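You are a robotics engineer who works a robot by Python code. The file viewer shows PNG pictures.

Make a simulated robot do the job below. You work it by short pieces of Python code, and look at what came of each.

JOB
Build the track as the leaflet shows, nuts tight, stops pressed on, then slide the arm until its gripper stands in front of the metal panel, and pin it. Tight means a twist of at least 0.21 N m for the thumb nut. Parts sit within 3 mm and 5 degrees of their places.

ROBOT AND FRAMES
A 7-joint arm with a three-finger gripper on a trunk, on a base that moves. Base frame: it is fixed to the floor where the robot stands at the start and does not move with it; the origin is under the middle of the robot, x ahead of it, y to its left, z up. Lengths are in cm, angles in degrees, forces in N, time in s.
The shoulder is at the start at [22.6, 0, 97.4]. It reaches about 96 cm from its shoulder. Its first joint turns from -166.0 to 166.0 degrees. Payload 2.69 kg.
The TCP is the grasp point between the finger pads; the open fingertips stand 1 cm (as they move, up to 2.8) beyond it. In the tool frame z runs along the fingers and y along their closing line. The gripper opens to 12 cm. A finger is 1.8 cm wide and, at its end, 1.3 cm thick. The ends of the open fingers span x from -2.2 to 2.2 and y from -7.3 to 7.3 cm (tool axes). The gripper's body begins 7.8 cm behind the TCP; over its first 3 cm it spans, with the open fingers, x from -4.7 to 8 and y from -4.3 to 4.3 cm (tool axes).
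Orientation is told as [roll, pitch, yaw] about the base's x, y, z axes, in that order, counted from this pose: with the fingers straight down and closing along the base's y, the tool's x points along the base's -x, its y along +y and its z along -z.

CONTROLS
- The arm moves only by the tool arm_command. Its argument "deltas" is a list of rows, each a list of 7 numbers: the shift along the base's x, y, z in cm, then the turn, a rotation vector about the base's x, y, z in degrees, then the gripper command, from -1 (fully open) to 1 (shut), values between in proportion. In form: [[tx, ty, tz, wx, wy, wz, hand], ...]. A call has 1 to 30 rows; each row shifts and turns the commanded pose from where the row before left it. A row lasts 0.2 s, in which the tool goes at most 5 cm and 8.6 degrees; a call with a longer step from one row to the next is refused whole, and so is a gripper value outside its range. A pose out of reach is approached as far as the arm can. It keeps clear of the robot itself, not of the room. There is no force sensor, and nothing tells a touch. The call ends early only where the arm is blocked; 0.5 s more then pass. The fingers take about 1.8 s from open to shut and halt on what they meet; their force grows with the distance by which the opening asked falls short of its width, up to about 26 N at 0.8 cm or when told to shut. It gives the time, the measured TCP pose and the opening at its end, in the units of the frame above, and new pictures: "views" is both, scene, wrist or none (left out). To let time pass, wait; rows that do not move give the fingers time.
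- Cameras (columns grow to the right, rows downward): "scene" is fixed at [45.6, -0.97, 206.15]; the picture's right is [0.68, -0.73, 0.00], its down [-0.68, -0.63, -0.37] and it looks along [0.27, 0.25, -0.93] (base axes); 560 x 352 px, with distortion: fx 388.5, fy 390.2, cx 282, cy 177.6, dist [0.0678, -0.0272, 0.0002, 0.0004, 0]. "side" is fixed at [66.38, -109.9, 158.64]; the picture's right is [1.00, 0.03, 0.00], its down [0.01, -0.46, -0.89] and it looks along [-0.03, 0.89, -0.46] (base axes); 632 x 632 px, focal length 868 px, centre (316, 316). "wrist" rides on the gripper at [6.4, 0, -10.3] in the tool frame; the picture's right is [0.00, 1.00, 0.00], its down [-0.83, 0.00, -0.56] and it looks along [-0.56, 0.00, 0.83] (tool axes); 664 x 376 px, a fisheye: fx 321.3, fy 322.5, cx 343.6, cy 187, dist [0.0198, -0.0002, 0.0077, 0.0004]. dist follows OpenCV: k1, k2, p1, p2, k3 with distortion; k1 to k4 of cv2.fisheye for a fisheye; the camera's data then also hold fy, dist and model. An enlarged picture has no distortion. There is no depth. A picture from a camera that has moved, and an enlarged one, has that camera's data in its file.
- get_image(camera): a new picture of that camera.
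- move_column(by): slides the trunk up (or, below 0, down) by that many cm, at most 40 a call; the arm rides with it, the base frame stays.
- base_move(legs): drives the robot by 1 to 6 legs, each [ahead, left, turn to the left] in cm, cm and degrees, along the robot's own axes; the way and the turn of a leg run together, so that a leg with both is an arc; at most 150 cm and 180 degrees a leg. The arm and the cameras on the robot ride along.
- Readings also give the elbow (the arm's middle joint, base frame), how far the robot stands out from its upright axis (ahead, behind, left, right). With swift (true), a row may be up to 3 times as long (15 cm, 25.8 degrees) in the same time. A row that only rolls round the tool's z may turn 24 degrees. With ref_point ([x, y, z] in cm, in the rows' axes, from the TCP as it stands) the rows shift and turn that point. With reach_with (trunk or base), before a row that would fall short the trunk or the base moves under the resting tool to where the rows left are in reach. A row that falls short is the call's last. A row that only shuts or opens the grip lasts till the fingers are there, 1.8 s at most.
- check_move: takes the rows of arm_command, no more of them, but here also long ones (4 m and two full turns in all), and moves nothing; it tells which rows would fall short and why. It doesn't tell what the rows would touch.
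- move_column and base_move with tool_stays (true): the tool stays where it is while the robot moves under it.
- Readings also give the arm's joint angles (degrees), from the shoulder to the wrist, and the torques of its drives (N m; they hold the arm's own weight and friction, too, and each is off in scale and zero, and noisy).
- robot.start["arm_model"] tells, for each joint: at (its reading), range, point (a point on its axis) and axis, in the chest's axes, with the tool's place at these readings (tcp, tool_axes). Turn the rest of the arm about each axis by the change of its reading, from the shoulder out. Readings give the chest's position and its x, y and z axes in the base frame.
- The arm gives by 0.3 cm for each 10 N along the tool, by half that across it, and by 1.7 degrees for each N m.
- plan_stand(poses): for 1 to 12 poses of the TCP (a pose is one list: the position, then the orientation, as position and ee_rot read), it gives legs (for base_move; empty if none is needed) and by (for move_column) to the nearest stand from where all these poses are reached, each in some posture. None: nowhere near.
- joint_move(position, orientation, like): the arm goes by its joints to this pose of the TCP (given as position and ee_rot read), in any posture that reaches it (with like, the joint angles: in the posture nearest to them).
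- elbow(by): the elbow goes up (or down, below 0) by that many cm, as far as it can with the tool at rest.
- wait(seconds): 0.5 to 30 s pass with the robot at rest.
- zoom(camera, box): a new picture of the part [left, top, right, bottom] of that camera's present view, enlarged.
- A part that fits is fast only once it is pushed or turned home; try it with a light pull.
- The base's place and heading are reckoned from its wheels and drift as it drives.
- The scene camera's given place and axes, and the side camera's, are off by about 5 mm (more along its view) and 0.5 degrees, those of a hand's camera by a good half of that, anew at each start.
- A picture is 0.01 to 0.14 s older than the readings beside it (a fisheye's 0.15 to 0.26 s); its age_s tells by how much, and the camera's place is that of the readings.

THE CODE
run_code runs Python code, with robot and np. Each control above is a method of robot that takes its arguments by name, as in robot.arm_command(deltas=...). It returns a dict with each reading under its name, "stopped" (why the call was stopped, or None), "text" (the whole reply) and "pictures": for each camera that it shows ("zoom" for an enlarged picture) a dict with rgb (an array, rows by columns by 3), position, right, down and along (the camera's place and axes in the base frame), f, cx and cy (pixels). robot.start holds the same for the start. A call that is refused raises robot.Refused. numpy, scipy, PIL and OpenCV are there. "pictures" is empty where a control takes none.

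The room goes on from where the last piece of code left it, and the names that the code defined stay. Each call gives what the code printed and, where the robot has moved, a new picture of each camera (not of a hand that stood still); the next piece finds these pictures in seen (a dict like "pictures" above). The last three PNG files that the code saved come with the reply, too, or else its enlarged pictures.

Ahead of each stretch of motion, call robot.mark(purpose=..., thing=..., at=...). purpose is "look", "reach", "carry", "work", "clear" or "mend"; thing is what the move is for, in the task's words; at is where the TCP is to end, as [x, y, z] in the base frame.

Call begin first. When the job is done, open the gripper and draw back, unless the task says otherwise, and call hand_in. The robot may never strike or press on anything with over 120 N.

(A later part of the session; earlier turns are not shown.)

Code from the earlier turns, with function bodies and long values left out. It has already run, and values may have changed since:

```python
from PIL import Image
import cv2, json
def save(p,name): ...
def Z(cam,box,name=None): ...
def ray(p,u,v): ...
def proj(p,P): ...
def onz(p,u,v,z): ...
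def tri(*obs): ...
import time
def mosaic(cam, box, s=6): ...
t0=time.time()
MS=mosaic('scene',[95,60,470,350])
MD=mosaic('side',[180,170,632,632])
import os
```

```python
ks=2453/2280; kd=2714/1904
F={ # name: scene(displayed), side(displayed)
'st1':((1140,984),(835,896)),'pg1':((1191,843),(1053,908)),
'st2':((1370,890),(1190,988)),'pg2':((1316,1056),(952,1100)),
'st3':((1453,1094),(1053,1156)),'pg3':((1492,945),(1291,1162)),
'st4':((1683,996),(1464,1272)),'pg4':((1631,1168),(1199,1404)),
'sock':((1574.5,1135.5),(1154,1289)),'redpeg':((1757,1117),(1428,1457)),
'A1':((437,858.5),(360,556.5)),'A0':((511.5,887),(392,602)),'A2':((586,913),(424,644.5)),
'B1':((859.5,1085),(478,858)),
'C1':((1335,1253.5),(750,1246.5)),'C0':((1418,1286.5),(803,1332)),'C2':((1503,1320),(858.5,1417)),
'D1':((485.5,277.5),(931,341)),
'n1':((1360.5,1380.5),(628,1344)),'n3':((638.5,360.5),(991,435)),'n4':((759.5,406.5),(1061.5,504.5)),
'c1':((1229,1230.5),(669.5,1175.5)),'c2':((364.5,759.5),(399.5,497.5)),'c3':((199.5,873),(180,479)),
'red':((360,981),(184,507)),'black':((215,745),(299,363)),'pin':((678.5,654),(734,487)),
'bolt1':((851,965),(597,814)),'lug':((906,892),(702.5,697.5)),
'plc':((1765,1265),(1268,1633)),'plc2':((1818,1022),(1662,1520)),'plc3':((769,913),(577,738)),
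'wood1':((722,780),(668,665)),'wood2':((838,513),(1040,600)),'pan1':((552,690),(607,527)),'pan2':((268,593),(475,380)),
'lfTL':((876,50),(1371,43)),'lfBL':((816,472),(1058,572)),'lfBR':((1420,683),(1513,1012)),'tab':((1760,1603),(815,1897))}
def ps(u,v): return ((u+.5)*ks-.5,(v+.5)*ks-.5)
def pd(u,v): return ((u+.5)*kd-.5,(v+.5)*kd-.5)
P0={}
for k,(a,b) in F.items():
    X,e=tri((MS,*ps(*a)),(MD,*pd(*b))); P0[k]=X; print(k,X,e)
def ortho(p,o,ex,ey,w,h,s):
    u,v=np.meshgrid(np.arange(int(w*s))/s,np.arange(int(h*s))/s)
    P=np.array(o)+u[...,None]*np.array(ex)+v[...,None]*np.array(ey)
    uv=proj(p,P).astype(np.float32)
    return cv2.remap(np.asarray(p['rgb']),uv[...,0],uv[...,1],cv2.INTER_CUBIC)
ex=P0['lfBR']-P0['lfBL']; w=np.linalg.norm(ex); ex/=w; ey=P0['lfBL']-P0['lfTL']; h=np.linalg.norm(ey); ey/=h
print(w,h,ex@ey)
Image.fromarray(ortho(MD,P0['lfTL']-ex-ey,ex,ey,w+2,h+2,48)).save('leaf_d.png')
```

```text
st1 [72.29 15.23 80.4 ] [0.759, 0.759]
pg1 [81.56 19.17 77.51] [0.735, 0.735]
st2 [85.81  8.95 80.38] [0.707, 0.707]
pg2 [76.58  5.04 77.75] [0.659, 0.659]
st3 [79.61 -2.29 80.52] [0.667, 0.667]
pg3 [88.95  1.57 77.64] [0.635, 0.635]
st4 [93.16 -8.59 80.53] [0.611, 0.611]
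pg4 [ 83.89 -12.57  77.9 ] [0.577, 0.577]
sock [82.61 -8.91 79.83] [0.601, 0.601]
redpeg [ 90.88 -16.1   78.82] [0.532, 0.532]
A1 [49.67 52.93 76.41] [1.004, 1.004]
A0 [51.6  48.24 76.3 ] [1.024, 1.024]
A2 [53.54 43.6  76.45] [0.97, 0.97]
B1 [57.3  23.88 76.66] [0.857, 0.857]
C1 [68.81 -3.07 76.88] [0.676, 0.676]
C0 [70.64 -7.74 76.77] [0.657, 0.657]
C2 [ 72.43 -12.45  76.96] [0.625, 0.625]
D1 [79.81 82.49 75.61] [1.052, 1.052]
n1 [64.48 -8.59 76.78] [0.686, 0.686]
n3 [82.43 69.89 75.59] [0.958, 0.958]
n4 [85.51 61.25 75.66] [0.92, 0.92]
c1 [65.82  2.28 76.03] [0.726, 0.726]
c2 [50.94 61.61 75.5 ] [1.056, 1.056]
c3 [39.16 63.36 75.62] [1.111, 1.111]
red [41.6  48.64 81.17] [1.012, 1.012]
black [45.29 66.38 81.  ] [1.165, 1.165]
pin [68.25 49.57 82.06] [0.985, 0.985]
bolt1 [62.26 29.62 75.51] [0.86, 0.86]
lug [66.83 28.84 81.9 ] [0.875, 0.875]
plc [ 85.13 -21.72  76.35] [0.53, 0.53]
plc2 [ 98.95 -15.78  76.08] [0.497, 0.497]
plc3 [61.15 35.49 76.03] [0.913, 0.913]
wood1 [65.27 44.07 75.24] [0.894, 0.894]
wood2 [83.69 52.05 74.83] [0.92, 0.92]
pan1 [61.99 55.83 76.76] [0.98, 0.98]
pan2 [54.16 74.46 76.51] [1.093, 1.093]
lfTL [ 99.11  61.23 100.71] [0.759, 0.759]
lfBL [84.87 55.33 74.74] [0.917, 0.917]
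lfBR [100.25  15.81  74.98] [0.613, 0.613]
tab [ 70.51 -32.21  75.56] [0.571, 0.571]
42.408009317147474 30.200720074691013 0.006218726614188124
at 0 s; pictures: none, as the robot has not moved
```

View /workdir/runs/start0/leaf_d.png

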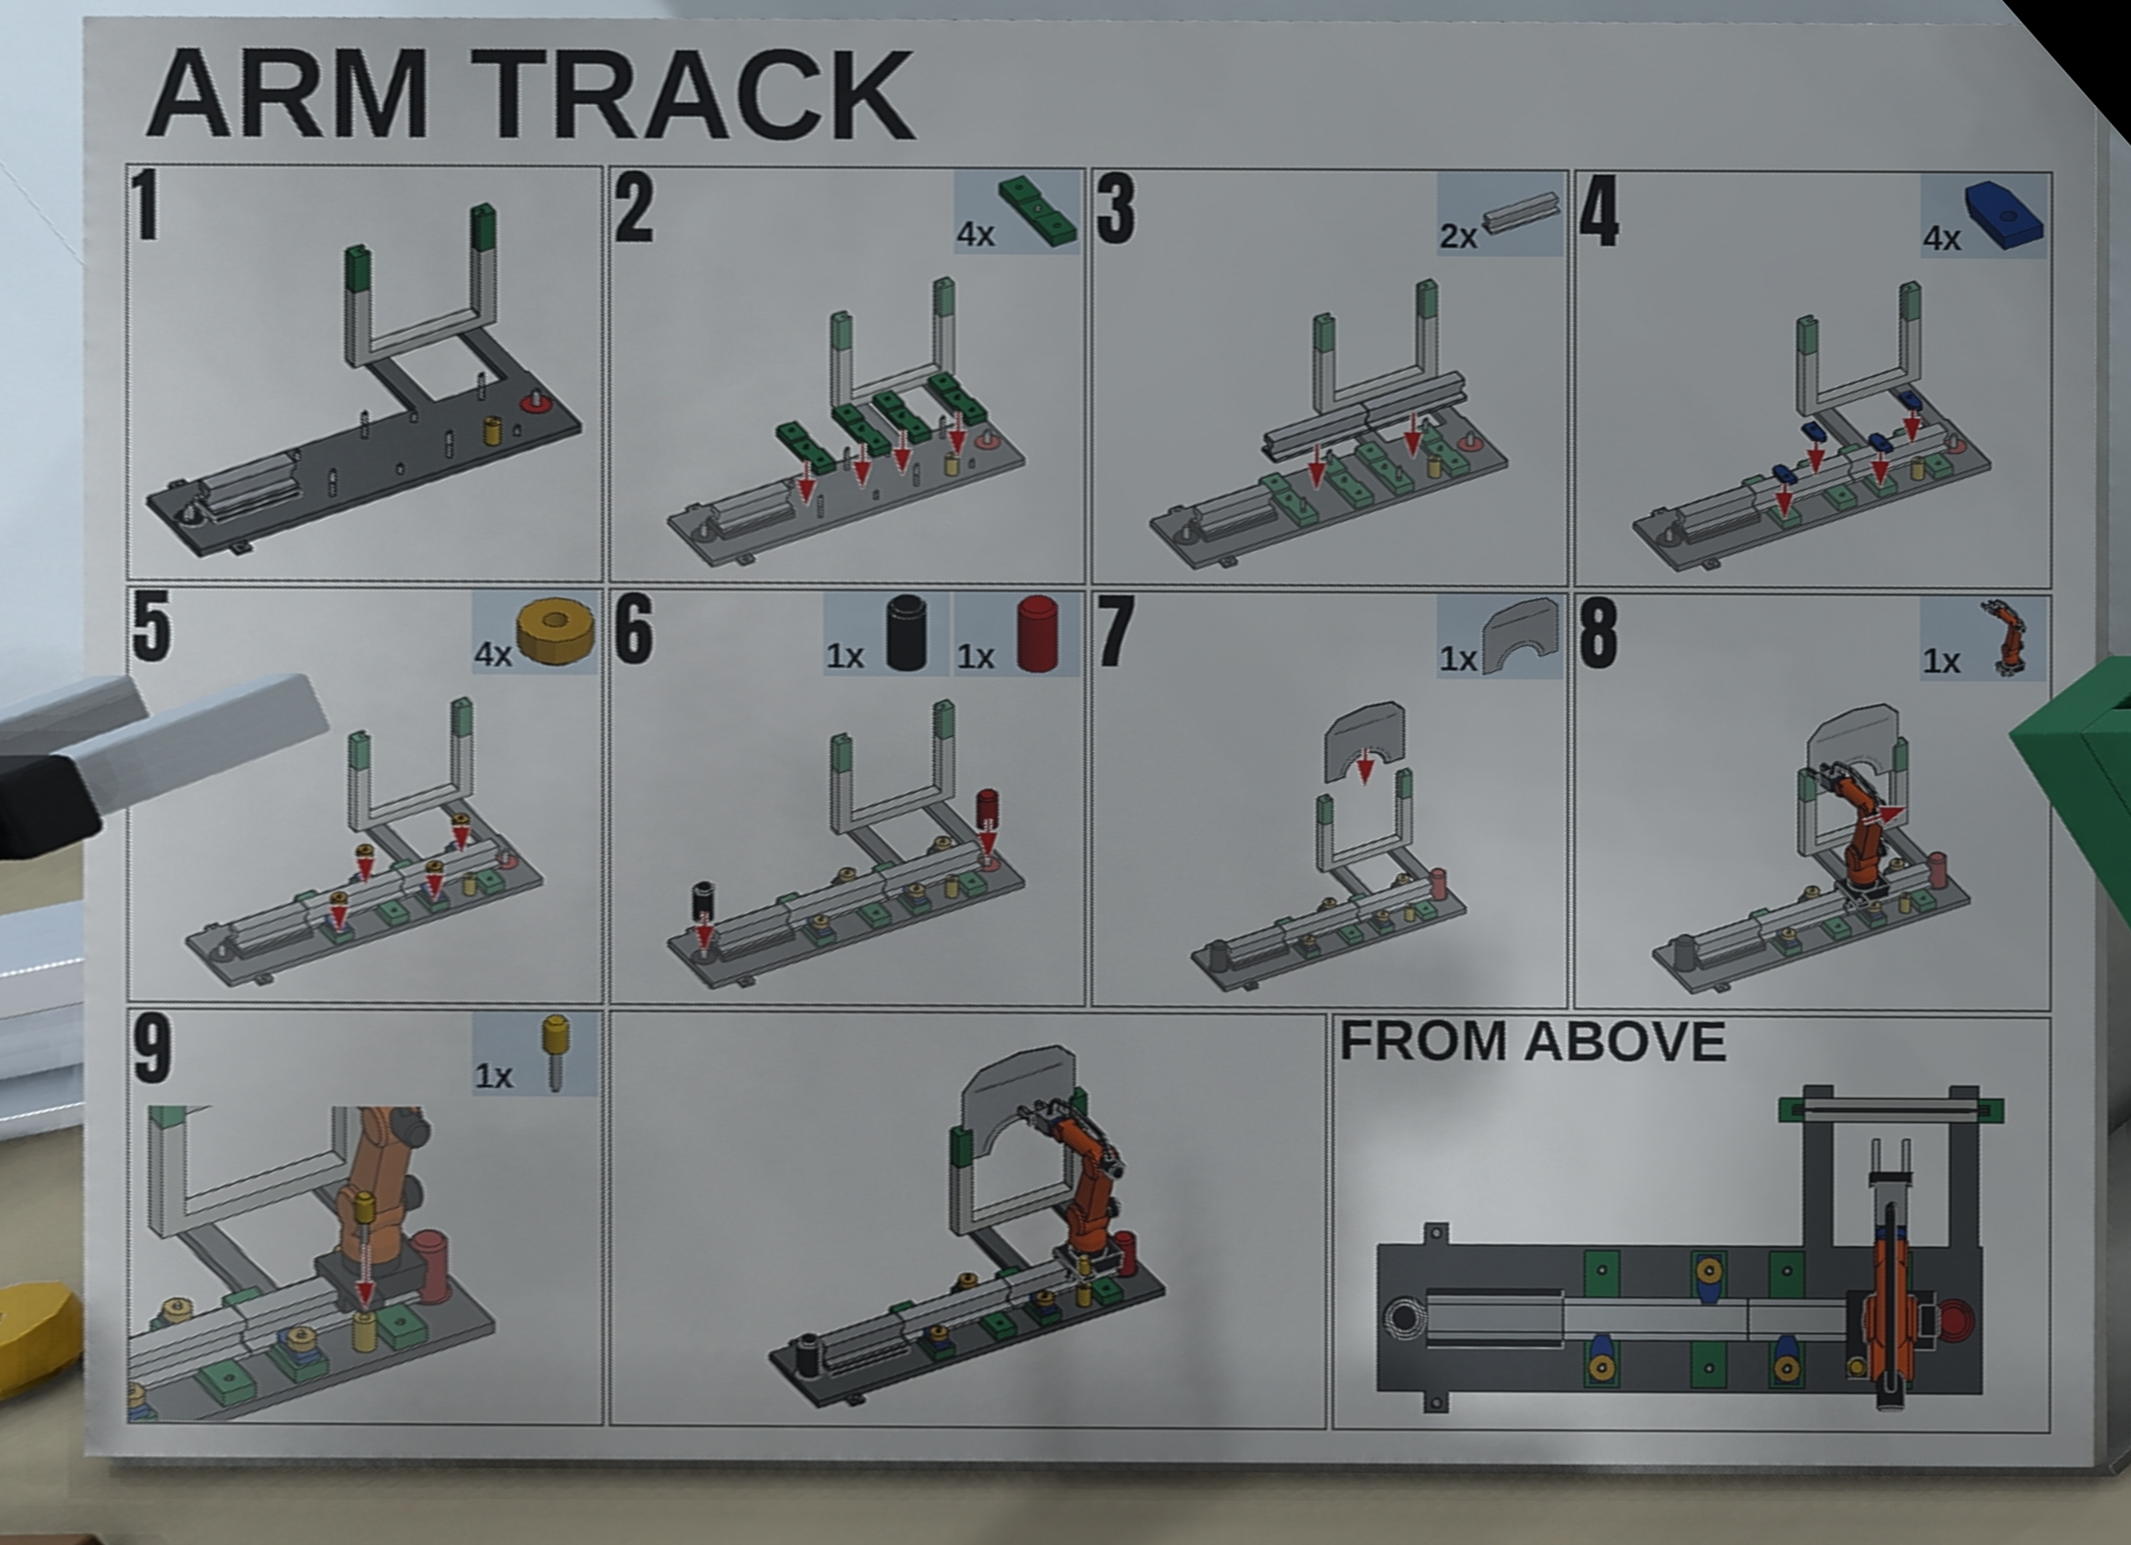

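```python
print({k:v for k,v in robot.start.items() if k not in('pictures','text','arm_model')})
w1=Z('wrist',[340,150,520,330],'a.png'); print({k:v for k,v in w1.items() if k!='rgb'},w1['rgb'].shape)
w2=Z('wrist',[0,0,664,376],'b.png'); print({k:v for k,v in w2.items() if k!='rgb'},w2['rgb'].shape)
s1=Z('side',[70,230,250,410],'c.png')
```

```text
{'stopped': None, 'time_s': 0.0, 'position': [44.79, -22.36, 107.0], 'ee_rot': [0.0, 0.1, 0.0], 'finger_gap': 12.01, 'joint angles': [-22.3, 116.0, 50.0, 112.7, 47.6, 111.3, 71.6], 'joint torques': [0.36, 10.27, -6.65, -4.01, 0.02, 0.0, 0.02], 'elbow': [52.28, 9.36, 115.09], 'trunk travel left (down, up)': [-55.1, 6.2], 'robot x, y, heading': [0.1, 0.26, -0.1], 'stands out': [60.1, 30.6, 30.6, 30.6], 'chest position': [12.6, 0.08, 97.33], 'chest axes': [[1.0, 0.0, 0.0], [0.0, 1.0, 0.0], [0.0, 0.0, 1.0]]}
{'position': array([ 38.36, -22.45, 117.41]), 'right': array([-0.,  1., -0.]), 'down': array([0.83, 0.  , 0.56]), 'along': array([ 0.56,  0.  , -0.83]), 'f': 998.1, 'cx': 11.9, 'cy': 132.3, 'age_s': 0.221} (664, 664, 3)
{'position': array([ 38.36, -22.45, 117.41]), 'right': array([-0.,  1., -0.]), 'down': array([0.83, 0.  , 0.56]), 'along': array([ 0.56,  0.  , -0.83]), 'f': 154.8, 'cx': 331.8, 'cy': 331.8, 'age_s': 0.221} (664, 664, 3)
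at 0 s; pictures: a.png, b.png, c.png
```

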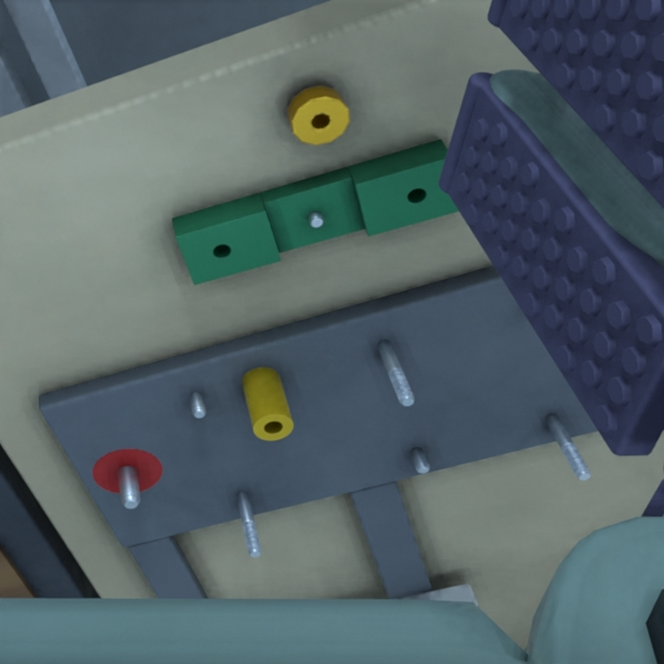

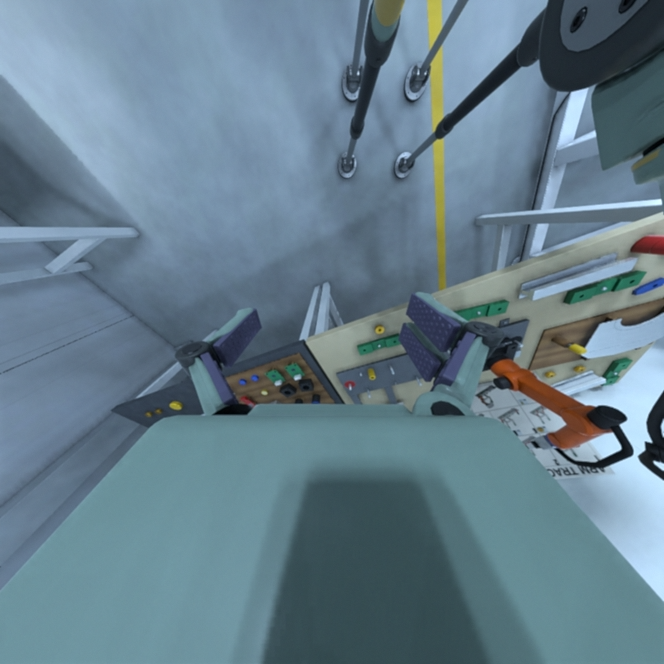

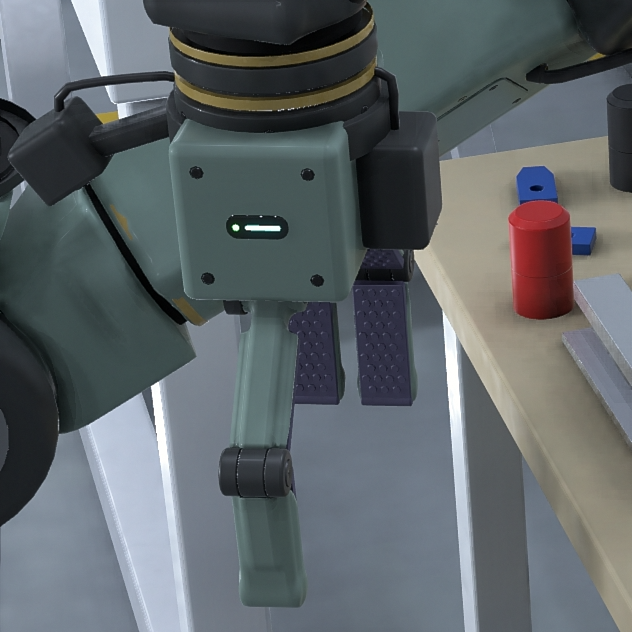

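```python
from scipy.spatial.transform import Rotation as Rot
from scipy.optimize import least_squares
def camR(p): 
    R=np.stack([p['right'],p['down'],p['along']],1).astype(float); U,_,Vt=np.linalg.svd(R); return U@Vt
def withpose(p,pos,R):
    q=dict(p); q['position']=np.array(pos,float); q['right'],q['down'],q['along']=R[:,0].copy(),R[:,1].copy(),R[:,2].copy(); return q
def perturb(p,x):
    return withpose(p,np.array(p['position'])+x[:3],Rot.from_rotvec(np.radians(x[3:6])).as_matrix()@camR(p))
w3=Z('wrist',[520,60,664,204],'a.png'); print(w3['f'],w3['cx'],w3['cy'])
w4=Z('wrist',[560,180,664,284],'b.png'); print(w4['f'],w4['cx'],w4['cy'])
w5=Z('wrist',[364,165,484,285],'c.png'); print(w5['f'],w5['cx'],w5['cy'])
```

```text
681.2 -414.0 518.2
891.6 -702.4 140.0
1593.0 -101.2 124.0
at 0 s; pictures: a.png, b.png, c.png
```

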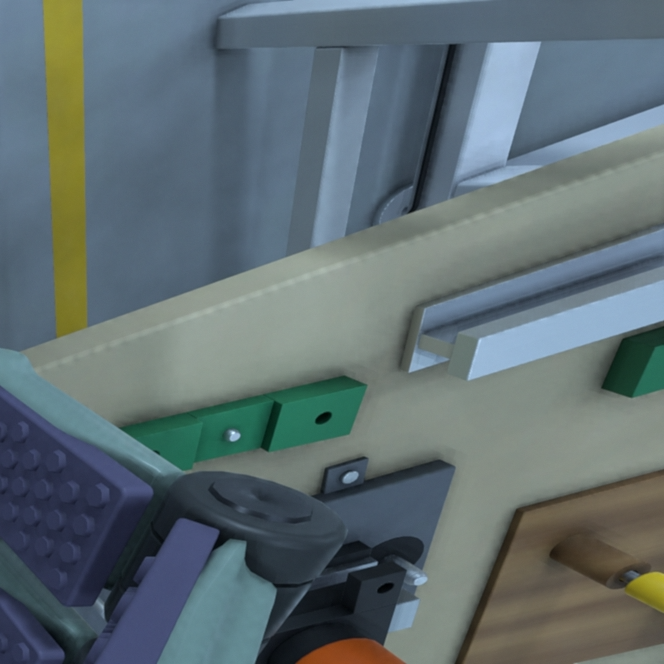

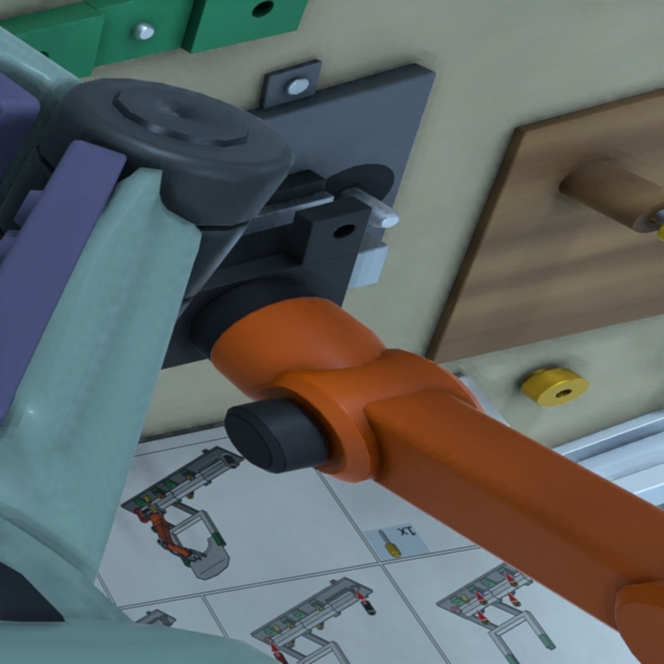

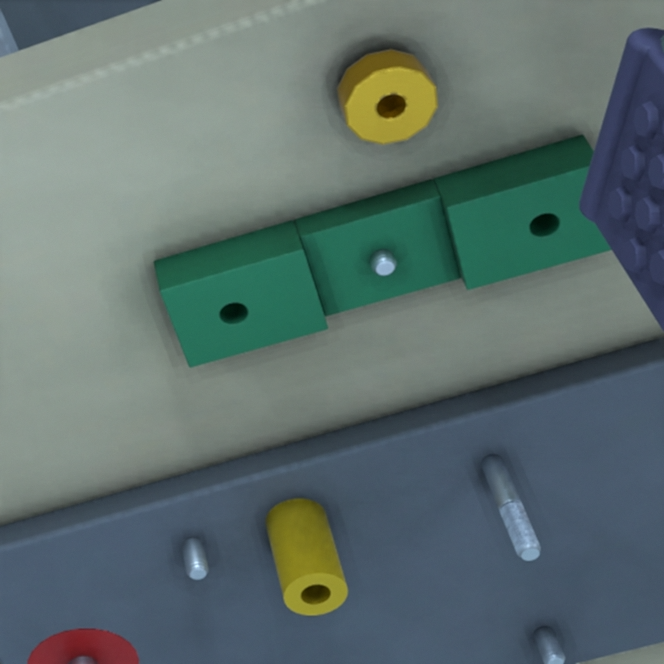

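```python
OBS=[] # (camkey, picture, name, u, v)
for k,(a,b) in F.items():
    OBS.append(('scene',MS,k,*ps(*a))); OBS.append(('side',MD,k,*pd(*b)))
for k,uv in {'C2':(233.5,312.5),'C0':(384.5,265.5),'C1':(544.5,224),'n1':(391,105.5),'sock':(315.5,593.5),'st3':(529.5,552),'pg4':(197.5,573)}.items(): OBS.append(('w0',w5,k,*uv))
for k,uv in {'st4':(254.5,552),'st2':(584,474),'pg3':(423,468),'redpeg':(131,503)}.items(): OBS.append(('w0',w1,k,*uv))
for k,uv in {'B1':(262.5,9),'bolt1':(298,86.5),'lug':(343.5,231.5),'n4':(563.5,392.5),'wood1':(521,128)}.items(): OBS.append(('w0',w4,k,*uv))
names=list(F); cams=['scene','side','w0']
groups=[['A1','A2','B1','C1','C2','D1'],['st1','st2','st3','st4'],['pg1','pg2','pg3','pg4'],['n1','n3','n4'],['c1','c2','c3'],['red','black'],['A0','C0']]
def res(x):
    C={c:x[6*i:6*i+6] for i,c in enumerate(cams)}; P=dict(zip(names,x[18:].reshape(-1,3)))
    r=[]
    for c,p,k,u,v in OBS:
        s=1.0 if k[0] in 'ABCDnc' or k in('sock','lug') else 2.5
        r+=list((proj(perturb(p,C[c]),P[k])-[u,v])/s)
    for c in cams:
        s=(0.3,0.3) if c=='w0' else (0.6,0.5)
        r+=list(C[c][:3]/s[0])+list(C[c][3:]/s[1])
    for g in groups:
        z=np.array([P[k][2] for k in g]); r+=list((z-z.mean())/0.02)
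    return np.array(r)
x0=np.concatenate([np.zeros(18)]+[P0[k] for k in names])
S=least_squares(res,x0,loss='soft_l1'); x=S.x
CC={c:x[6*i:6*i+6] for i,c in enumerate(cams)}; P1=dict(zip(names,x[18:].reshape(-1,3)))
print(CC,S.cost)
rr=res(x)[:2*len(OBS)].reshape(-1,2); print([(o[0],o[2],r.round(1)) for o,r in zip(OBS,rr) if np.abs(r).max()>1.2])
d=(P1['st4']-P1['pg1'])+(P1['pg4']-P1['st1']); d[2]=0; d/=np.linalg.norm(d); n=np.array([-d[1],d[0],0]); print('heading',np.degrees(np.arctan2(n[1],n[0])))
O=(P1['st1']+P1['pg1'])/2; O[2]=0; print(O)
for k in names: print(k,P1[k],'  ',np.array([(P1[k]-O)@n,-(P1[k]-O)@d]))
```

```text
{'scene': array([ 0.42,  0.17, -0.02,  0.27, -0.09, -0.04]), 'side': array([ 0.02,  0.09,  0.07,  0.33, -0.1 ,  0.56]), 'w0': array([-0.09, -0.06, -0.01, -0.2 , -0.11, -0.12])} 7.930153145144204
[('w0', 'wood1', array([0.8, 1.2]))]
heading 23.078976815794245
[76.55 17.74  0.  ]
st1 [71.95 15.77 81.43]    [-5.   -0.01]
pg1 [81.14 19.7  78.67]    [5.   0.01]
st2 [85.44  9.61 81.43]    [  5.   -10.96]
pg2 [76.27  5.7  78.67]    [ -4.97 -10.96]
st3 [79.35 -1.63 81.43]    [ -5.02 -18.92]
pg3 [88.59  2.26 78.66]    [  5.02 -18.96]
st4 [92.88 -7.8  81.43]    [  5.02 -29.9 ]
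pg4 [ 83.66 -11.77  78.67]    [ -5.02 -29.93]
sock [82.37 -8.14 80.65]    [ -4.79 -26.09]
redpeg [ 90.64 -15.27  79.61]    [  0.02 -35.89]
A1 [49.28 53.13 77.63]    [-11.21  43.25]
A0 [51.25 48.51 77.48]    [-11.21  38.22]
A2 [53.18 43.88 77.63]    [-11.25  33.21]
B1 [57.02 24.36 77.63]    [-15.37  13.75]
C1 [68.6  -2.36 77.63]    [-15.19 -15.37]
C0 [70.44 -7.   77.48]    [-15.31 -20.37]
C2 [ 72.26 -11.67  77.63]    [-15.47 -25.37]
D1 [79.02 81.99 77.63]    [27.46 58.14]
n1 [64.32 -7.86 77.43]    [-21.28 -18.76]
n3 [81.69 69.66 77.43]    [25.08 45.76]
n4 [84.78 61.17 77.43]    [24.6  36.72]
c1 [65.6   2.95 76.83]    [-15.87  -9.31]
c2 [50.52 61.72 76.83]    [-6.7  50.66]
c3 [38.79 63.5  76.82]    [-16.8  56.9]
red [41.26 48.86 82.26]    [-20.27  42.46]
black [44.9  66.47 82.26]    [-10.01  57.24]
pin [67.77 49.7  83.47]    [ 4.46 32.84]
bolt1 [61.92 30.05 76.63]    [-8.63 17.06]
lug [66.47 29.22 83.06]    [-4.77 14.51]
plc [ 84.96 -20.86  77.01]    [ -7.39 -38.81]
plc2 [ 98.65 -14.92  76.95]    [  7.53 -38.7 ]
plc3 [60.79 35.86 77.19]    [-7.39 22.85]
wood1 [64.82 44.36 76.43]    [-0.35 29.08]
wood2 [83.07 52.13 76.47]    [19.48 29.09]
pan1 [61.52 55.93 78.18]    [ 1.14 41.03]
pan2 [53.66 74.33 78.06]    [ 1.13 61.03]
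lfTL [ 98.06  60.8  102.54]    [36.67 31.18]
lfBL [84.21 55.35 76.43]    [21.8 31.6]
lfBR [99.68 16.37 76.28]    [ 20.75 -10.32]
tab [ 70.47 -31.35  75.96]    [-24.83 -42.78]
at 0 s; pictures: none, as the robot has not moved
```

```python
HEAD=23.08; OT=np.array([76.55,17.74,0.])
RT=Rot.from_euler('z',HEAD,degrees=True).as_matrix()
def toT(P): return (np.asarray(P,float)-OT)@RT
def camT(p):  # camera into the table frame
    return withpose(p,toT(p['position']),RT.T@camR(p))
def fixcam(p,c): return camT(perturb(p,CC[c]))
TS=fixcam(MS,'scene'); TD=fixcam(MD,'side'); TW5=fixcam(w5,'w0'); TW3=fixcam(w3,'w0');TW4=fixcam(w4,'w0');TW1=fixcam(w1,'w0')
POSE_S={k:TS[k] for k in('position','right','down','along')}; POSE_D={k:TD[k] for k in('position','right','down','along')}
def T2(a,b): return tri((TS,*ps(*a)),(TD,*pd(*b)))
def onS(u,v,z): return onz(TS,*ps(u,v),z)
def onD(u,v,z): return onz(TD,*pd(u,v),z)
print('sleeper C top corners',[onD(*q,77.63) for q in[(686,1226),(776,1207),(824,1282),(733,1301),(780,1379),(875,1359),(930,1443),(834,1466)]])
print('rail1 top',T2((743,1119),(348,773)),T2((761,1073),(406,761)),T2((466,966),(276,582)),T2((448,1009),(227,590)))
print('rail1 foot',T2((747,1137),(333,842)),T2((773,1070),(425,823)),T2((455,1033),(212,652)))
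print('fixed rail top',T2((1095,901),(874,821)),T2((1113,857),(935,808)), 'foot', T2((1087,927),(854,889)))
print('rail2',T2((580,259),(1024,341)), T2((587,294),(1011,398)))
print('post L',T2((1621,568),(1690,669)),T2((1666,580),(1732,695)))
```

```text
sleeper C top corners [array([-16.9 , -13.42,  77.63]), array([-13.36, -13.52,  77.63]), array([-13.54, -18.21,  77.63]), array([-17.01, -18.07,  77.63]), array([-17.17, -22.6 ,  77.63]), array([-13.65, -22.77,  77.63]), array([-13.79, -27.44,  77.63]), array([-17.29, -27.36,  77.63])]
rail1 top (array([-19.65,  18.98,  79.86]), [0.15, 0.15]) (array([-16.92,  19.03,  79.9 ]), [0.086, 0.086]) (array([-17.04,  37.95,  79.75]), [0.047, 0.047]) (array([-19.64,  37.78,  79.85]), [0.066, 0.066])
rail1 foot (array([-20.27,  19.03,  76.5 ]), [0.008, 0.008]) (array([-16.05,  19.07,  76.56]), [0.056, 0.056]) (array([-20.46,  37.85,  76.62]), [0.025, 0.025])
fixed rail top (array([-1.36,  4.07, 81.92]), [0.044, 0.044]) (array([ 1.44,  3.96, 82.05]), [0.109, 0.109]) foot (array([-2.11,  4.22, 78.7 ]), [0.0, 0.0])
rail2 (array([29.88, 51.68, 79.82]), [0.03, 0.03]) (array([29.18, 51.53, 76.56]), [0.055, 0.055])
post L (array([ 21.64, -17.75,  96.04]), [0.914, 0.914]) (array([ 21.65, -20.21,  96.23]), [0.935, 0.935])
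at 0 s; pictures: none, as the robot has not moved
```

```python
lib=r'''
from scipy.ndimage import map_coordinates, gaussian_filter
def pose4(x,y,z,yaw,roll=0,pitch=0):
    M=np.eye(4); M[:3,:3]=Rot.from_euler('xyz',[roll,pitch,yaw],degrees=True).as_matrix(); M[:3,3]=[x,y,z]; return M
def app(M,P): return np.asarray(P,float)@M[:3,:3].T+M[:3,3]
def box(x0,x1,y0,y1,z0,z1,**k): return dict(t='p',poly=np.array([[x0,y0],[x1,y0],[x1,y1],[x0,y1]],float),z=(z0,z1),M=np.eye(4),**k)
def prism(poly,z0,z1,**k): return dict(t='p',poly=np.array(poly,float),z=(z0,z1),M=np.eye(4),**k)
def cyl(x,y,r,z0,z1,**k): return dict(t='c',c=np.array([x,y],float),r=r,z=(z0,z1),M=np.eye(4),**k)
def circ(x,y,r,z,**k): return dict(t='o',c=np.array([x,y],float),r=r,z=(z,z),M=np.eye(4),**k)
def place(S,M): return [dict(s,M=M@s['M']) for s in S]
def samples(S,cam,n=12):
    PP=[];TT=[]
    s_=(np.arange(n)+.5)/n*0.9+0.05
    for s in S:
        if s.get('occ'): continue
        P=[];T=[]; z0,z1=s['z']; e=s.get('e','tbv')
        def seg(a,b,m=None):
            a=np.array(a,float);b=np.array(b,float); ss=s_ if m is None else (np.arange(m)+.5)/m*.9+.05
            P.append(a+ss[:,None]*(b-a)); T.append(np.tile((b-a)/np.linalg.norm(b-a),(len(ss),1)))
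        if s['t']=='p':
            q=s['poly']
            for i in range(len(q)):
                a,b=q[i],q[(i+1)%len(q)]
                if 't' in e: seg([*a,z1],[*b,z1],s.get('n'))
                if 'b' in e: seg([*a,z0],[*b,z0],s.get('n'))
                if 'v' in e: seg([*a,z0],[*a,z1],4)
        else:
            m=s.get('n',28); a=np.arange(m)*2*np.pi/m; c=s['c'];r=s['r']
            for z,l in ((z1,'t'),(z0,'b')) if s['t']=='c' else ((z1,'t'),):
                if l in e:
                    P.append(np.stack([c[0]+r*np.cos(a),c[1]+r*np.sin(a),0*a+z],1)); T.append(np.stack([-np.sin(a),np.cos(a),0*a],1))
            if s['t']=='c' and 'v' in e:
                o=app(np.linalg.inv(s['M']),cam)[:2]-c; D=np.linalg.norm(o); b=np.arctan2(o[1],o[0]); h=np.arccos(min(r/D,1))
                for g in (b+h,b-h):
                    q=c+r*np.array([np.cos(g),np.sin(g)]); seg([*q,z0],[*q,z1])
        if P:
            PP.append(app(s['M'],np.concatenate(P))); TT.append(np.concatenate(T)@s['M'][:3,:3].T)
    return np.concatenate(PP),np.concatenate(TT)
def visible(S,P,cam,eps=0.02):
    vis=np.ones(len(P),bool)
    for s in S:
        if s['t']=='o': continue
        Mi=np.linalg.inv(s['M']); p=app(Mi,P); d=app(Mi,cam)-p
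        if s['t']=='p': q=s['poly']
        else: a=np.arange(24)*np.pi/12; q=s['c']+s['r']*np.stack([np.cos(a),np.sin(a)],1)
        E=np.roll(q,-1,0)-q; N=np.stack([E[:,1],-E[:,0]],1); N/=np.linalg.norm(N,axis=1)[:,None]
        if ((q.mean(0)-q)*N).sum(1).mean()>0: N=-N
        A=np.concatenate([np.c_[N,np.zeros(len(N))],[[0,0,1],[0,0,-1]]]); b=np.concatenate([(N*q).sum(1),[s['z'][1],-s['z'][0]]])-eps
        num=b-p@A.T; den=d@A.T; den=np.where(np.abs(den)<1e-12,1e-12,den); t=num/den
        t0=np.where(den<0,t,-1e9).max(1); t1=np.where(den>0,t,1e9).min(1)
        vis&=~((np.maximum(t0,0)<np.minimum(t1,1)))
    return vis
def prep(p):
    if '_g' not in p or p['_g'][0] is not p['rgb']:
        g=np.sqrt(np.asarray(p['rgb'],np.float32)/255+0.01); p['_g']=(p['rgb'],[cv2.GaussianBlur(g[...,i],(0,0),0.8) for i in range(3)])
    return p['_g'][1]
def search(p,uv,nn,w,thr=0.008):
    G=prep(p); st=0.5; s=np.arange(-w-1,w+1.01,st); tt=np.stack([-nn[:,1],nn[:,0]],1); prof=0
    for o in(-1.5,0,1.5):
        Q=uv[:,None]+s[None,:,None]*nn[:,None]+o*tt[:,None]
        prof=prof+np.stack([map_coordinates(g,[Q[...,1],Q[...,0]],order=1,mode='nearest') for g in G],-1)/3
    g=np.linalg.norm(prof[:,2:]-prof[:,:-2],axis=-1)/(2*st); s=s[1:-1]
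    pk=np.zeros_like(g,bool); pk[:,1:-1]=(g[:,1:-1]>=g[:,:-2])&(g[:,1:-1]>=g[:,2:])
    sc=np.where(pk,np.sqrt(g)*np.exp(-0.5*(s/(w*1.0))**2),0); i=sc.argmax(1).clip(1,len(s)-2); k=np.arange(len(uv))
    a,b,c=g[k,i-1],g[k,i],g[k,i+1]; off=s[i]+st*np.clip(0.5*(a-c)/np.minimum(a-2*b+c,-1e-9),-1,1)
    H,W=G[0].shape; ok=(b>thr)&(sc.max(1)>0)&(uv[:,0]>3)&(uv[:,0]<W-4)&(uv[:,1]>3)&(uv[:,1]<H-4)
    return off,ok
def efit(fn,x0,pics,ws=(10,6,3,2),prior=None,occ=None,verbose=True,camfn=None):
    x=np.array(x0,float); xi=x.copy()
    cf=camfn or (lambda x,i,p:p)
    for w in ws:
        S=fn(x); D=[]
        for i,p0 in enumerate(pics):
            prep(p0); p=cf(x,i,p0)
            P,T=samples(S,p['position']); v=visible(S+(occ or []),P,p['position'])&((P-p['position'])@p['along']>0.5)
            uv=proj(p,P); t=proj(p,P+T*0.01)-uv; t/=np.linalg.norm(t,axis=1)[:,None]+1e-12; nn=np.stack([-t[:,1],t[:,0]],1)
            off,ok=search(p0,uv,nn,w*p0.get('ws',1)); ok&=v
            D.append((p0,ok,(uv+off[:,None]*nn)[ok],nn[ok]))
        def r(x):
            S=fn(x); o=[]
            for i,(p0,ok,q,nn) in enumerate(D):
                p=cf(x,i,p0); o.append(((proj(p,samples(S,p['position'])[0][ok])-q)*nn).sum(1)/p0.get('ws',1))
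            if prior is not None: o.append((x-xi)/np.array(prior))
            return np.concatenate(o)
        R=least_squares(r,x,loss='cauchy',f_scale=max(w/5,0.5),max_nfev=25,diff_step=None); x=R.x
    e=r(x)
    if verbose:
        try: sd=np.sqrt(np.diag(np.linalg.inv(R.jac.T@R.jac)))
        except Exception: sd=None
        print('  n',[int(d[1].sum()) for d in D],'med',round(float(np.median(np.abs(e))),2),'x',np.round(x,3).tolist())
    return x
def overlay(p,S,sc=2,pad=25,occ=None,crop=True,col=(255,0,255),size=None):
    P,T=samples(S,p['position']); v=visible(S+(occ or []),P,p['position']); uv=proj(p,P)[v]
    H,W=p['rgb'].shape[:2]
    if crop: lo=np.maximum(uv.min(0)-pad,0).astype(int); hi=np.minimum(uv.max(0)+pad,[W,H]).astype(int)
    else: lo=np.array([0,0]);hi=np.array([W,H])
    if (hi-lo).min()<5: return np.zeros((50,50,3),np.uint8)
    if size: sc=size/max(hi-lo)
    im=cv2.resize(np.ascontiguousarray(p['rgb'][lo[1]:hi[1],lo[0]:hi[0]]),None,fx=sc,fy=sc,interpolation=cv2.INTER_CUBIC)
    for q in uv: cv2.circle(im,tuple(np.round(((q-lo+.5)*sc-.5)*8).astype(int).tolist()),8,col,-1,cv2.LINE_AA,3)
    return im
def sheet(ims,name,cols=3):
    rows=[]
    for i in range(0,len(ims),cols):
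        r=ims[i:i+cols]; h=max(m.shape[0] for m in r); rows.append(np.concatenate([np.pad(m,((0,h-m.shape[0]),(0,4),(0,0))) for m in r],1))
    w=max(r.shape[1] for r in rows); Image.fromarray(np.concatenate([np.pad(r,((0,4),(0,w-r.shape[1]),(0,0))) for r in rows],0)).save(name)
'''
exec(lib)
def sleeper(L=7.0,W=1.75,H=1.6,G=2.3,h=1.0,r=0.4,d=5.0,pr=0.3,ph=1.45):
    return [box(-L,-G,-W,W,0,H,e='tv'),box(G,L,-W,W,0,H,e='tv'),box(-G,G,-W,W,0,h,e='t'),circ(-d,0,r,H),circ(d,0,r,H),cyl(0,0,pr,h,ph,e='v')]
ZT=76.03
fn=lambda x: place(sleeper(*x[3:10]),pose4(x[0],x[1],ZT,x[2]))
xC=efit(fn,[-15.33,-20.4,88.3,7,1.75,1.6,2.3,1.0,0.4,5.0],[TS,TD,TW5],ws=(6,4,3,2))
fr=lambda L=9.45,Wf=2.15,hf=0.5,Ww=0.45,Wh=1.35,h0=2.8,H=3.85:[box(-L,L,-Wf,Wf,0,hf,e='tvb'),box(-L,L,-Ww,Ww,hf,h0,e='v'),box(-L,L,-Wh,Wh,h0,H)]
fn2=lambda x: place(fr(*x[3:]),pose4(x[0],x[1],ZT,x[2]))
xR=efit(fn2,[-18.25,28.45,90.3,9.45,2.15,.5,.45,1.35,2.8,3.85],[TS,TD,TW3],ws=(6,4,3,2))
sheet([overlay(p,fn(xC),size=520) for p in (TS,TD,TW5)]+[overlay(p,fn2(xR),size=520) for p in (TS,TD,TW3)],'a.png')
```

```text
n [234, 226, 237] med 0.34 x [-15.325, -20.369, 88.411, 6.99, 1.786, 1.601, 2.273, 0.98, 0.448, 4.995]
  n [166, 158, 101] med 0.41 x [-18.23, 28.529, 90.313, 9.431, 2.181, 0.54, 0.46, 1.368, 2.606, 3.755]
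at 0 s; pictures: a.png
```

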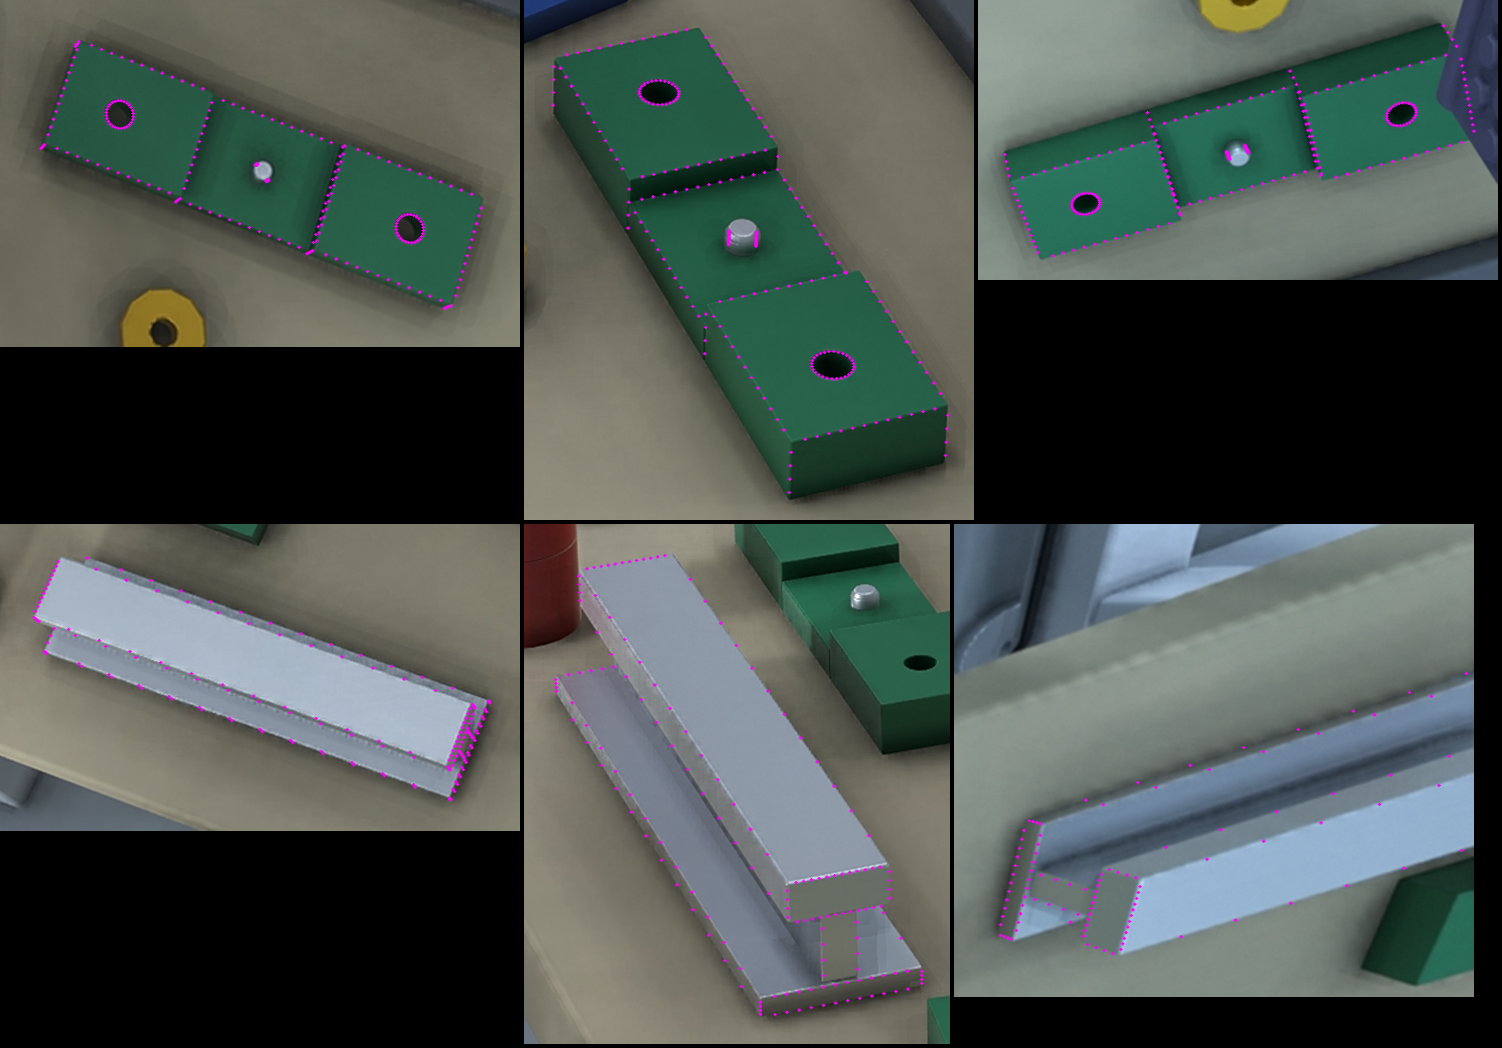

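```python
PT={k:toT(v) for k,v in P1.items()}
def ngon(r,n,a0=0): a=np.radians(a0)+np.arange(n)*2*np.pi/n; return np.stack([r*np.cos(a),r*np.sin(a)],1)
nut=lambda R=1.5,H=1.3,r=0.42:[cyl(0,0,R,0,H,e='tvb'),circ(0,0,r,H)]
fn=lambda x: place(nut(*x[2:]),pose4(x[0],x[1],ZT,0)); xN=efit(fn,[*PT['n1'][:2],1.45,1.3,.43],[TS,TD,TW5],ws=(6,4,3,2))
ims=[overlay(p,fn(xN),size=380) for p in (TS,TD,TW5)]
print([onD(*q,76.83) for q in [(619,1180),(654,1203),(733,1178),(751,1157),(731,1139),(693,1146),(669.5,1175.5)]])
clamp=lambda b=1.8,W=1.2,m=1.8,t=3.3,w=0.7,H=0.8,r=0.45:[prism([[-b,-W],[m,-W],[t,-w],[t,w],[m,W],[-b,W]],0,H,n=6),circ(0,0,r,H)]
fn=lambda x: place(clamp(*x[3:]),pose4(x[0],x[1],ZT,x[2])); xK=efit(fn,[*PT['c1'][:2],18,1.8,1.25,1.8,3.3,.7,.8,.45],[TS,TD],ws=(8,6,4,3,2))
ims+=[overlay(p,fn(xK),size=380) for p in (TS,TD)]
stop=lambda R=1.8,H=6.2,c=0.4,rt=1.4:[cyl(0,0,R,0,H-c,e='vbt'),circ(0,0,rt,H)]
fn=lambda x: place(stop(*x[2:]),pose4(x[0],x[1],ZT,0)); xS=efit(fn,[*PT['red'][:2],1.8,6.2,.4,1.4],[TS,TD],ws=(6,4,3,2))
ims+=[overlay(p,fn(xS),size=380) for p in (TS,TD)]
ZP=77.23
fn=lambda x:[cyl(x[0],x[1],x[2],ZP,x[3],e='v'),circ(x[0],x[1],x[4],x[5])]
for k,r in(('st3',.37),('pg4',.37),('redpeg',.6)):
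    x=efit(fn,[*PT[k][:2],r,PT[k][2]-.2,r*.65,PT[k][2]],[TS,TD,TW5 if k!='redpeg' else TW1],ws=(4,3,2)); ims.append(overlay(TD,fn(x),size=380))
fn=lambda x:[cyl(x[0],x[1],x[2],ZP,x[3]),circ(x[0],x[1],x[4],x[3])]
x=efit(fn,[*PT['sock'][:2],1.1,80.65,.5],[TS,TD,TW5],ws=(4,3,2)); ims.append(overlay(TD,fn(x),size=380))
fn=lambda x:[cyl(x[0],x[1],x[2],x[3],x[4]),circ(x[0],x[1],x[5],x[6]),cyl(x[0],x[1],x[7],x[8],x[3],e='v'),cyl(x[0],x[1],x[9],76.45,x[8])]
xP=efit(fn,[*PT['pin'][:2],.95,80.9,83.1,.65,83.47,.4,80.1,1.15],[TS,TD],ws=(6,4,3,2)); ims.append(overlay(TD,fn(xP),size=380))
sheet(ims,'a.png',4)
```

```text
n [91, 93, 88] med 0.47 x [-21.275, -18.75, 1.331, 1.402, 0.422]
[array([-17.76,  -8.92,  76.83]), array([-17.07, -10.71,  76.83]), array([-13.7 , -10.31,  76.83]), array([-12.54,  -9.31,  76.83]), array([-12.79,  -7.97,  76.83]), array([-14.33,  -7.88,  76.83]), array([-15.88,  -9.32,  76.83])]
  n [99, 93] med 0.22 x [-15.866, -9.263, 13.126, 1.58, 1.178, 1.985, 3.328, 0.681, 0.761, 0.445]
  n [95, 89] med 0.45 x [-20.279, 42.656, 1.778, 6.228, 0.396, 1.39]
numpy/_core/fromnumeric.py:3860: RuntimeWarning: Mean of empty slice.
  return _methods._mean(a, axis=axis, dtype=dtype,
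numpy/_core/_methods.py:144: RuntimeWarning: invalid value encountered in scalar divide
  ret = ret.dtype.type(ret / rcount)
  n [0, 0, 0] med nan x [-4.972, -18.948, 0.381, 258.606, 0.294, 81.451]
<string>:33: RuntimeWarning: invalid value encountered in arccos
  n [28, 28, 25] med 0.34 x [-5.003, -29.937, -129287.557, -2168180.502, 0.303, 78.648]
  n [1, 0, 0] med 0.0 x [0.026, -35.907, 0.621, 287.78, 0.396, 79.627]
  n [95, 95, 96] med 0.35 x [-4.788, -26.083, 1.092, 80.649, 0.503]
  n [148, 161] med 0.23 x [4.575, 33.04, 1.003, 80.85, 83.041, 0.69, 83.414, 0.401, 80.038, 1.186]
at 0 s; pictures: a.png
```

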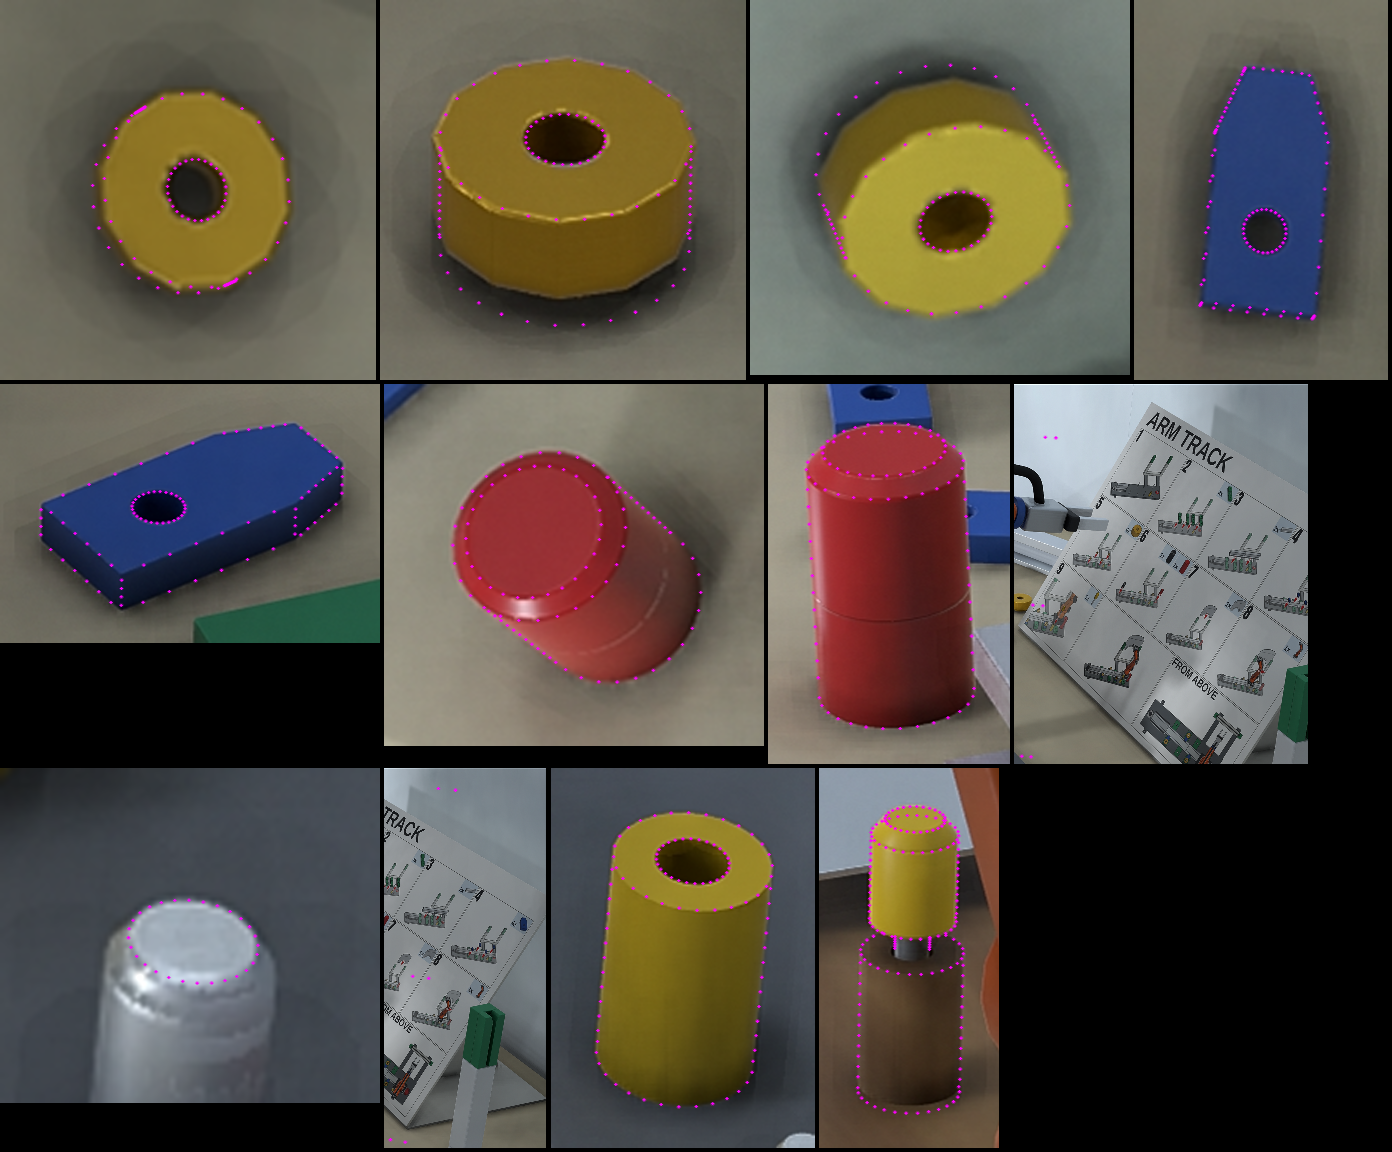

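```python
def crop(p,P,r,sc=1):
    uv=proj(p,np.array(P,float)); lo=np.maximum(np.round(uv-r),0).astype(int); im=p['rgb'][lo[1]:lo[1]+2*r,lo[0]:lo[0]+2*r]
    q=dict(p); q.pop('_g',None); q['rgb']=cv2.resize(np.ascontiguousarray(im),None,fx=sc,fy=sc,interpolation=cv2.INTER_CUBIC); q['f']=p['f']*sc; q['cx']=(p['cx']-lo[0]+.5)*sc-.5; q['cy']=(p['cy']-lo[1]+.5)*sc-.5
    return q
print('feet',[onz(w2,*q,0) for q in[(347,166),(404,165),(352,83),(417,82)]])
for k,(a,b) in {'motor tip':((1074,827),(893,626)),'rear motor':((920,872),(640,305)),'finger tip':((1126,454),(1270,322)),'finger2':((1073,437),(1236,296)),'cable top':((985,690),(970,182)),'cable end':((1057,527),(1106,278)),'lugc':((924,921),(690,707)),'lugc2':((886,907),(670,690)),'carr':((1052,913),(815,777)),
 'postL':((1645,640),(1712,844)),'postLtop':((1606,603),(1690,669)),'holder':((1541,720),(1628,1064))}.items(): print(k,T2(a,b))
a=crop(TS,[22,-18,92],140,3); b=crop(TS,[22,-39,92],160,3); c=crop(TD,[22,-18,94],200,2)
save(a,'a.png');save(b,'b.png');save(c,'c.png'); ca,cb,cc=a,b,c
```

```text
feet [array([ 10.71, -14.5 ,   0.  ]), array([10.21, 15.71,  0.  ]), array([-14.89, -13.81,   0.  ]), array([-15.27,  14.71,   0.  ])]
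motor tip (array([ 0.08,  6.  , 89.81]), [0.074, 0.074])
rear motor (array([ -8.96,  11.09, 103.34]), [0.281, 0.281])
finger tip (array([18.63,  9.51, 99.1 ]), [0.085, 0.085])
finger2 (array([18.72, 12.6 , 99.06]), [0.139, 0.139])
cable top (array([  2.24,  10.12, 106.77]), [2.133, 2.133])
cable end (array([ 11.88,  11.3 , 101.45]), [0.137, 0.137])
lugc (array([-6.16, 12.81, 83.7 ]), [0.093, 0.093])
lugc2 (array([-6.05, 15.25, 83.27]), [0.063, 0.063])
carr (array([-3.22,  6.07, 83.31]), [0.007, 0.007])
postL (array([ 20.95, -20.92,  90.38]), [0.645, 0.645])
postLtop (array([ 20.4 , -17.91,  95.93]), [0.076, 0.076])
holder (array([ 20.12, -18.11,  78.77]), [0.235, 0.235])
at 0 s; pictures: a.png, b.png, c.png
```

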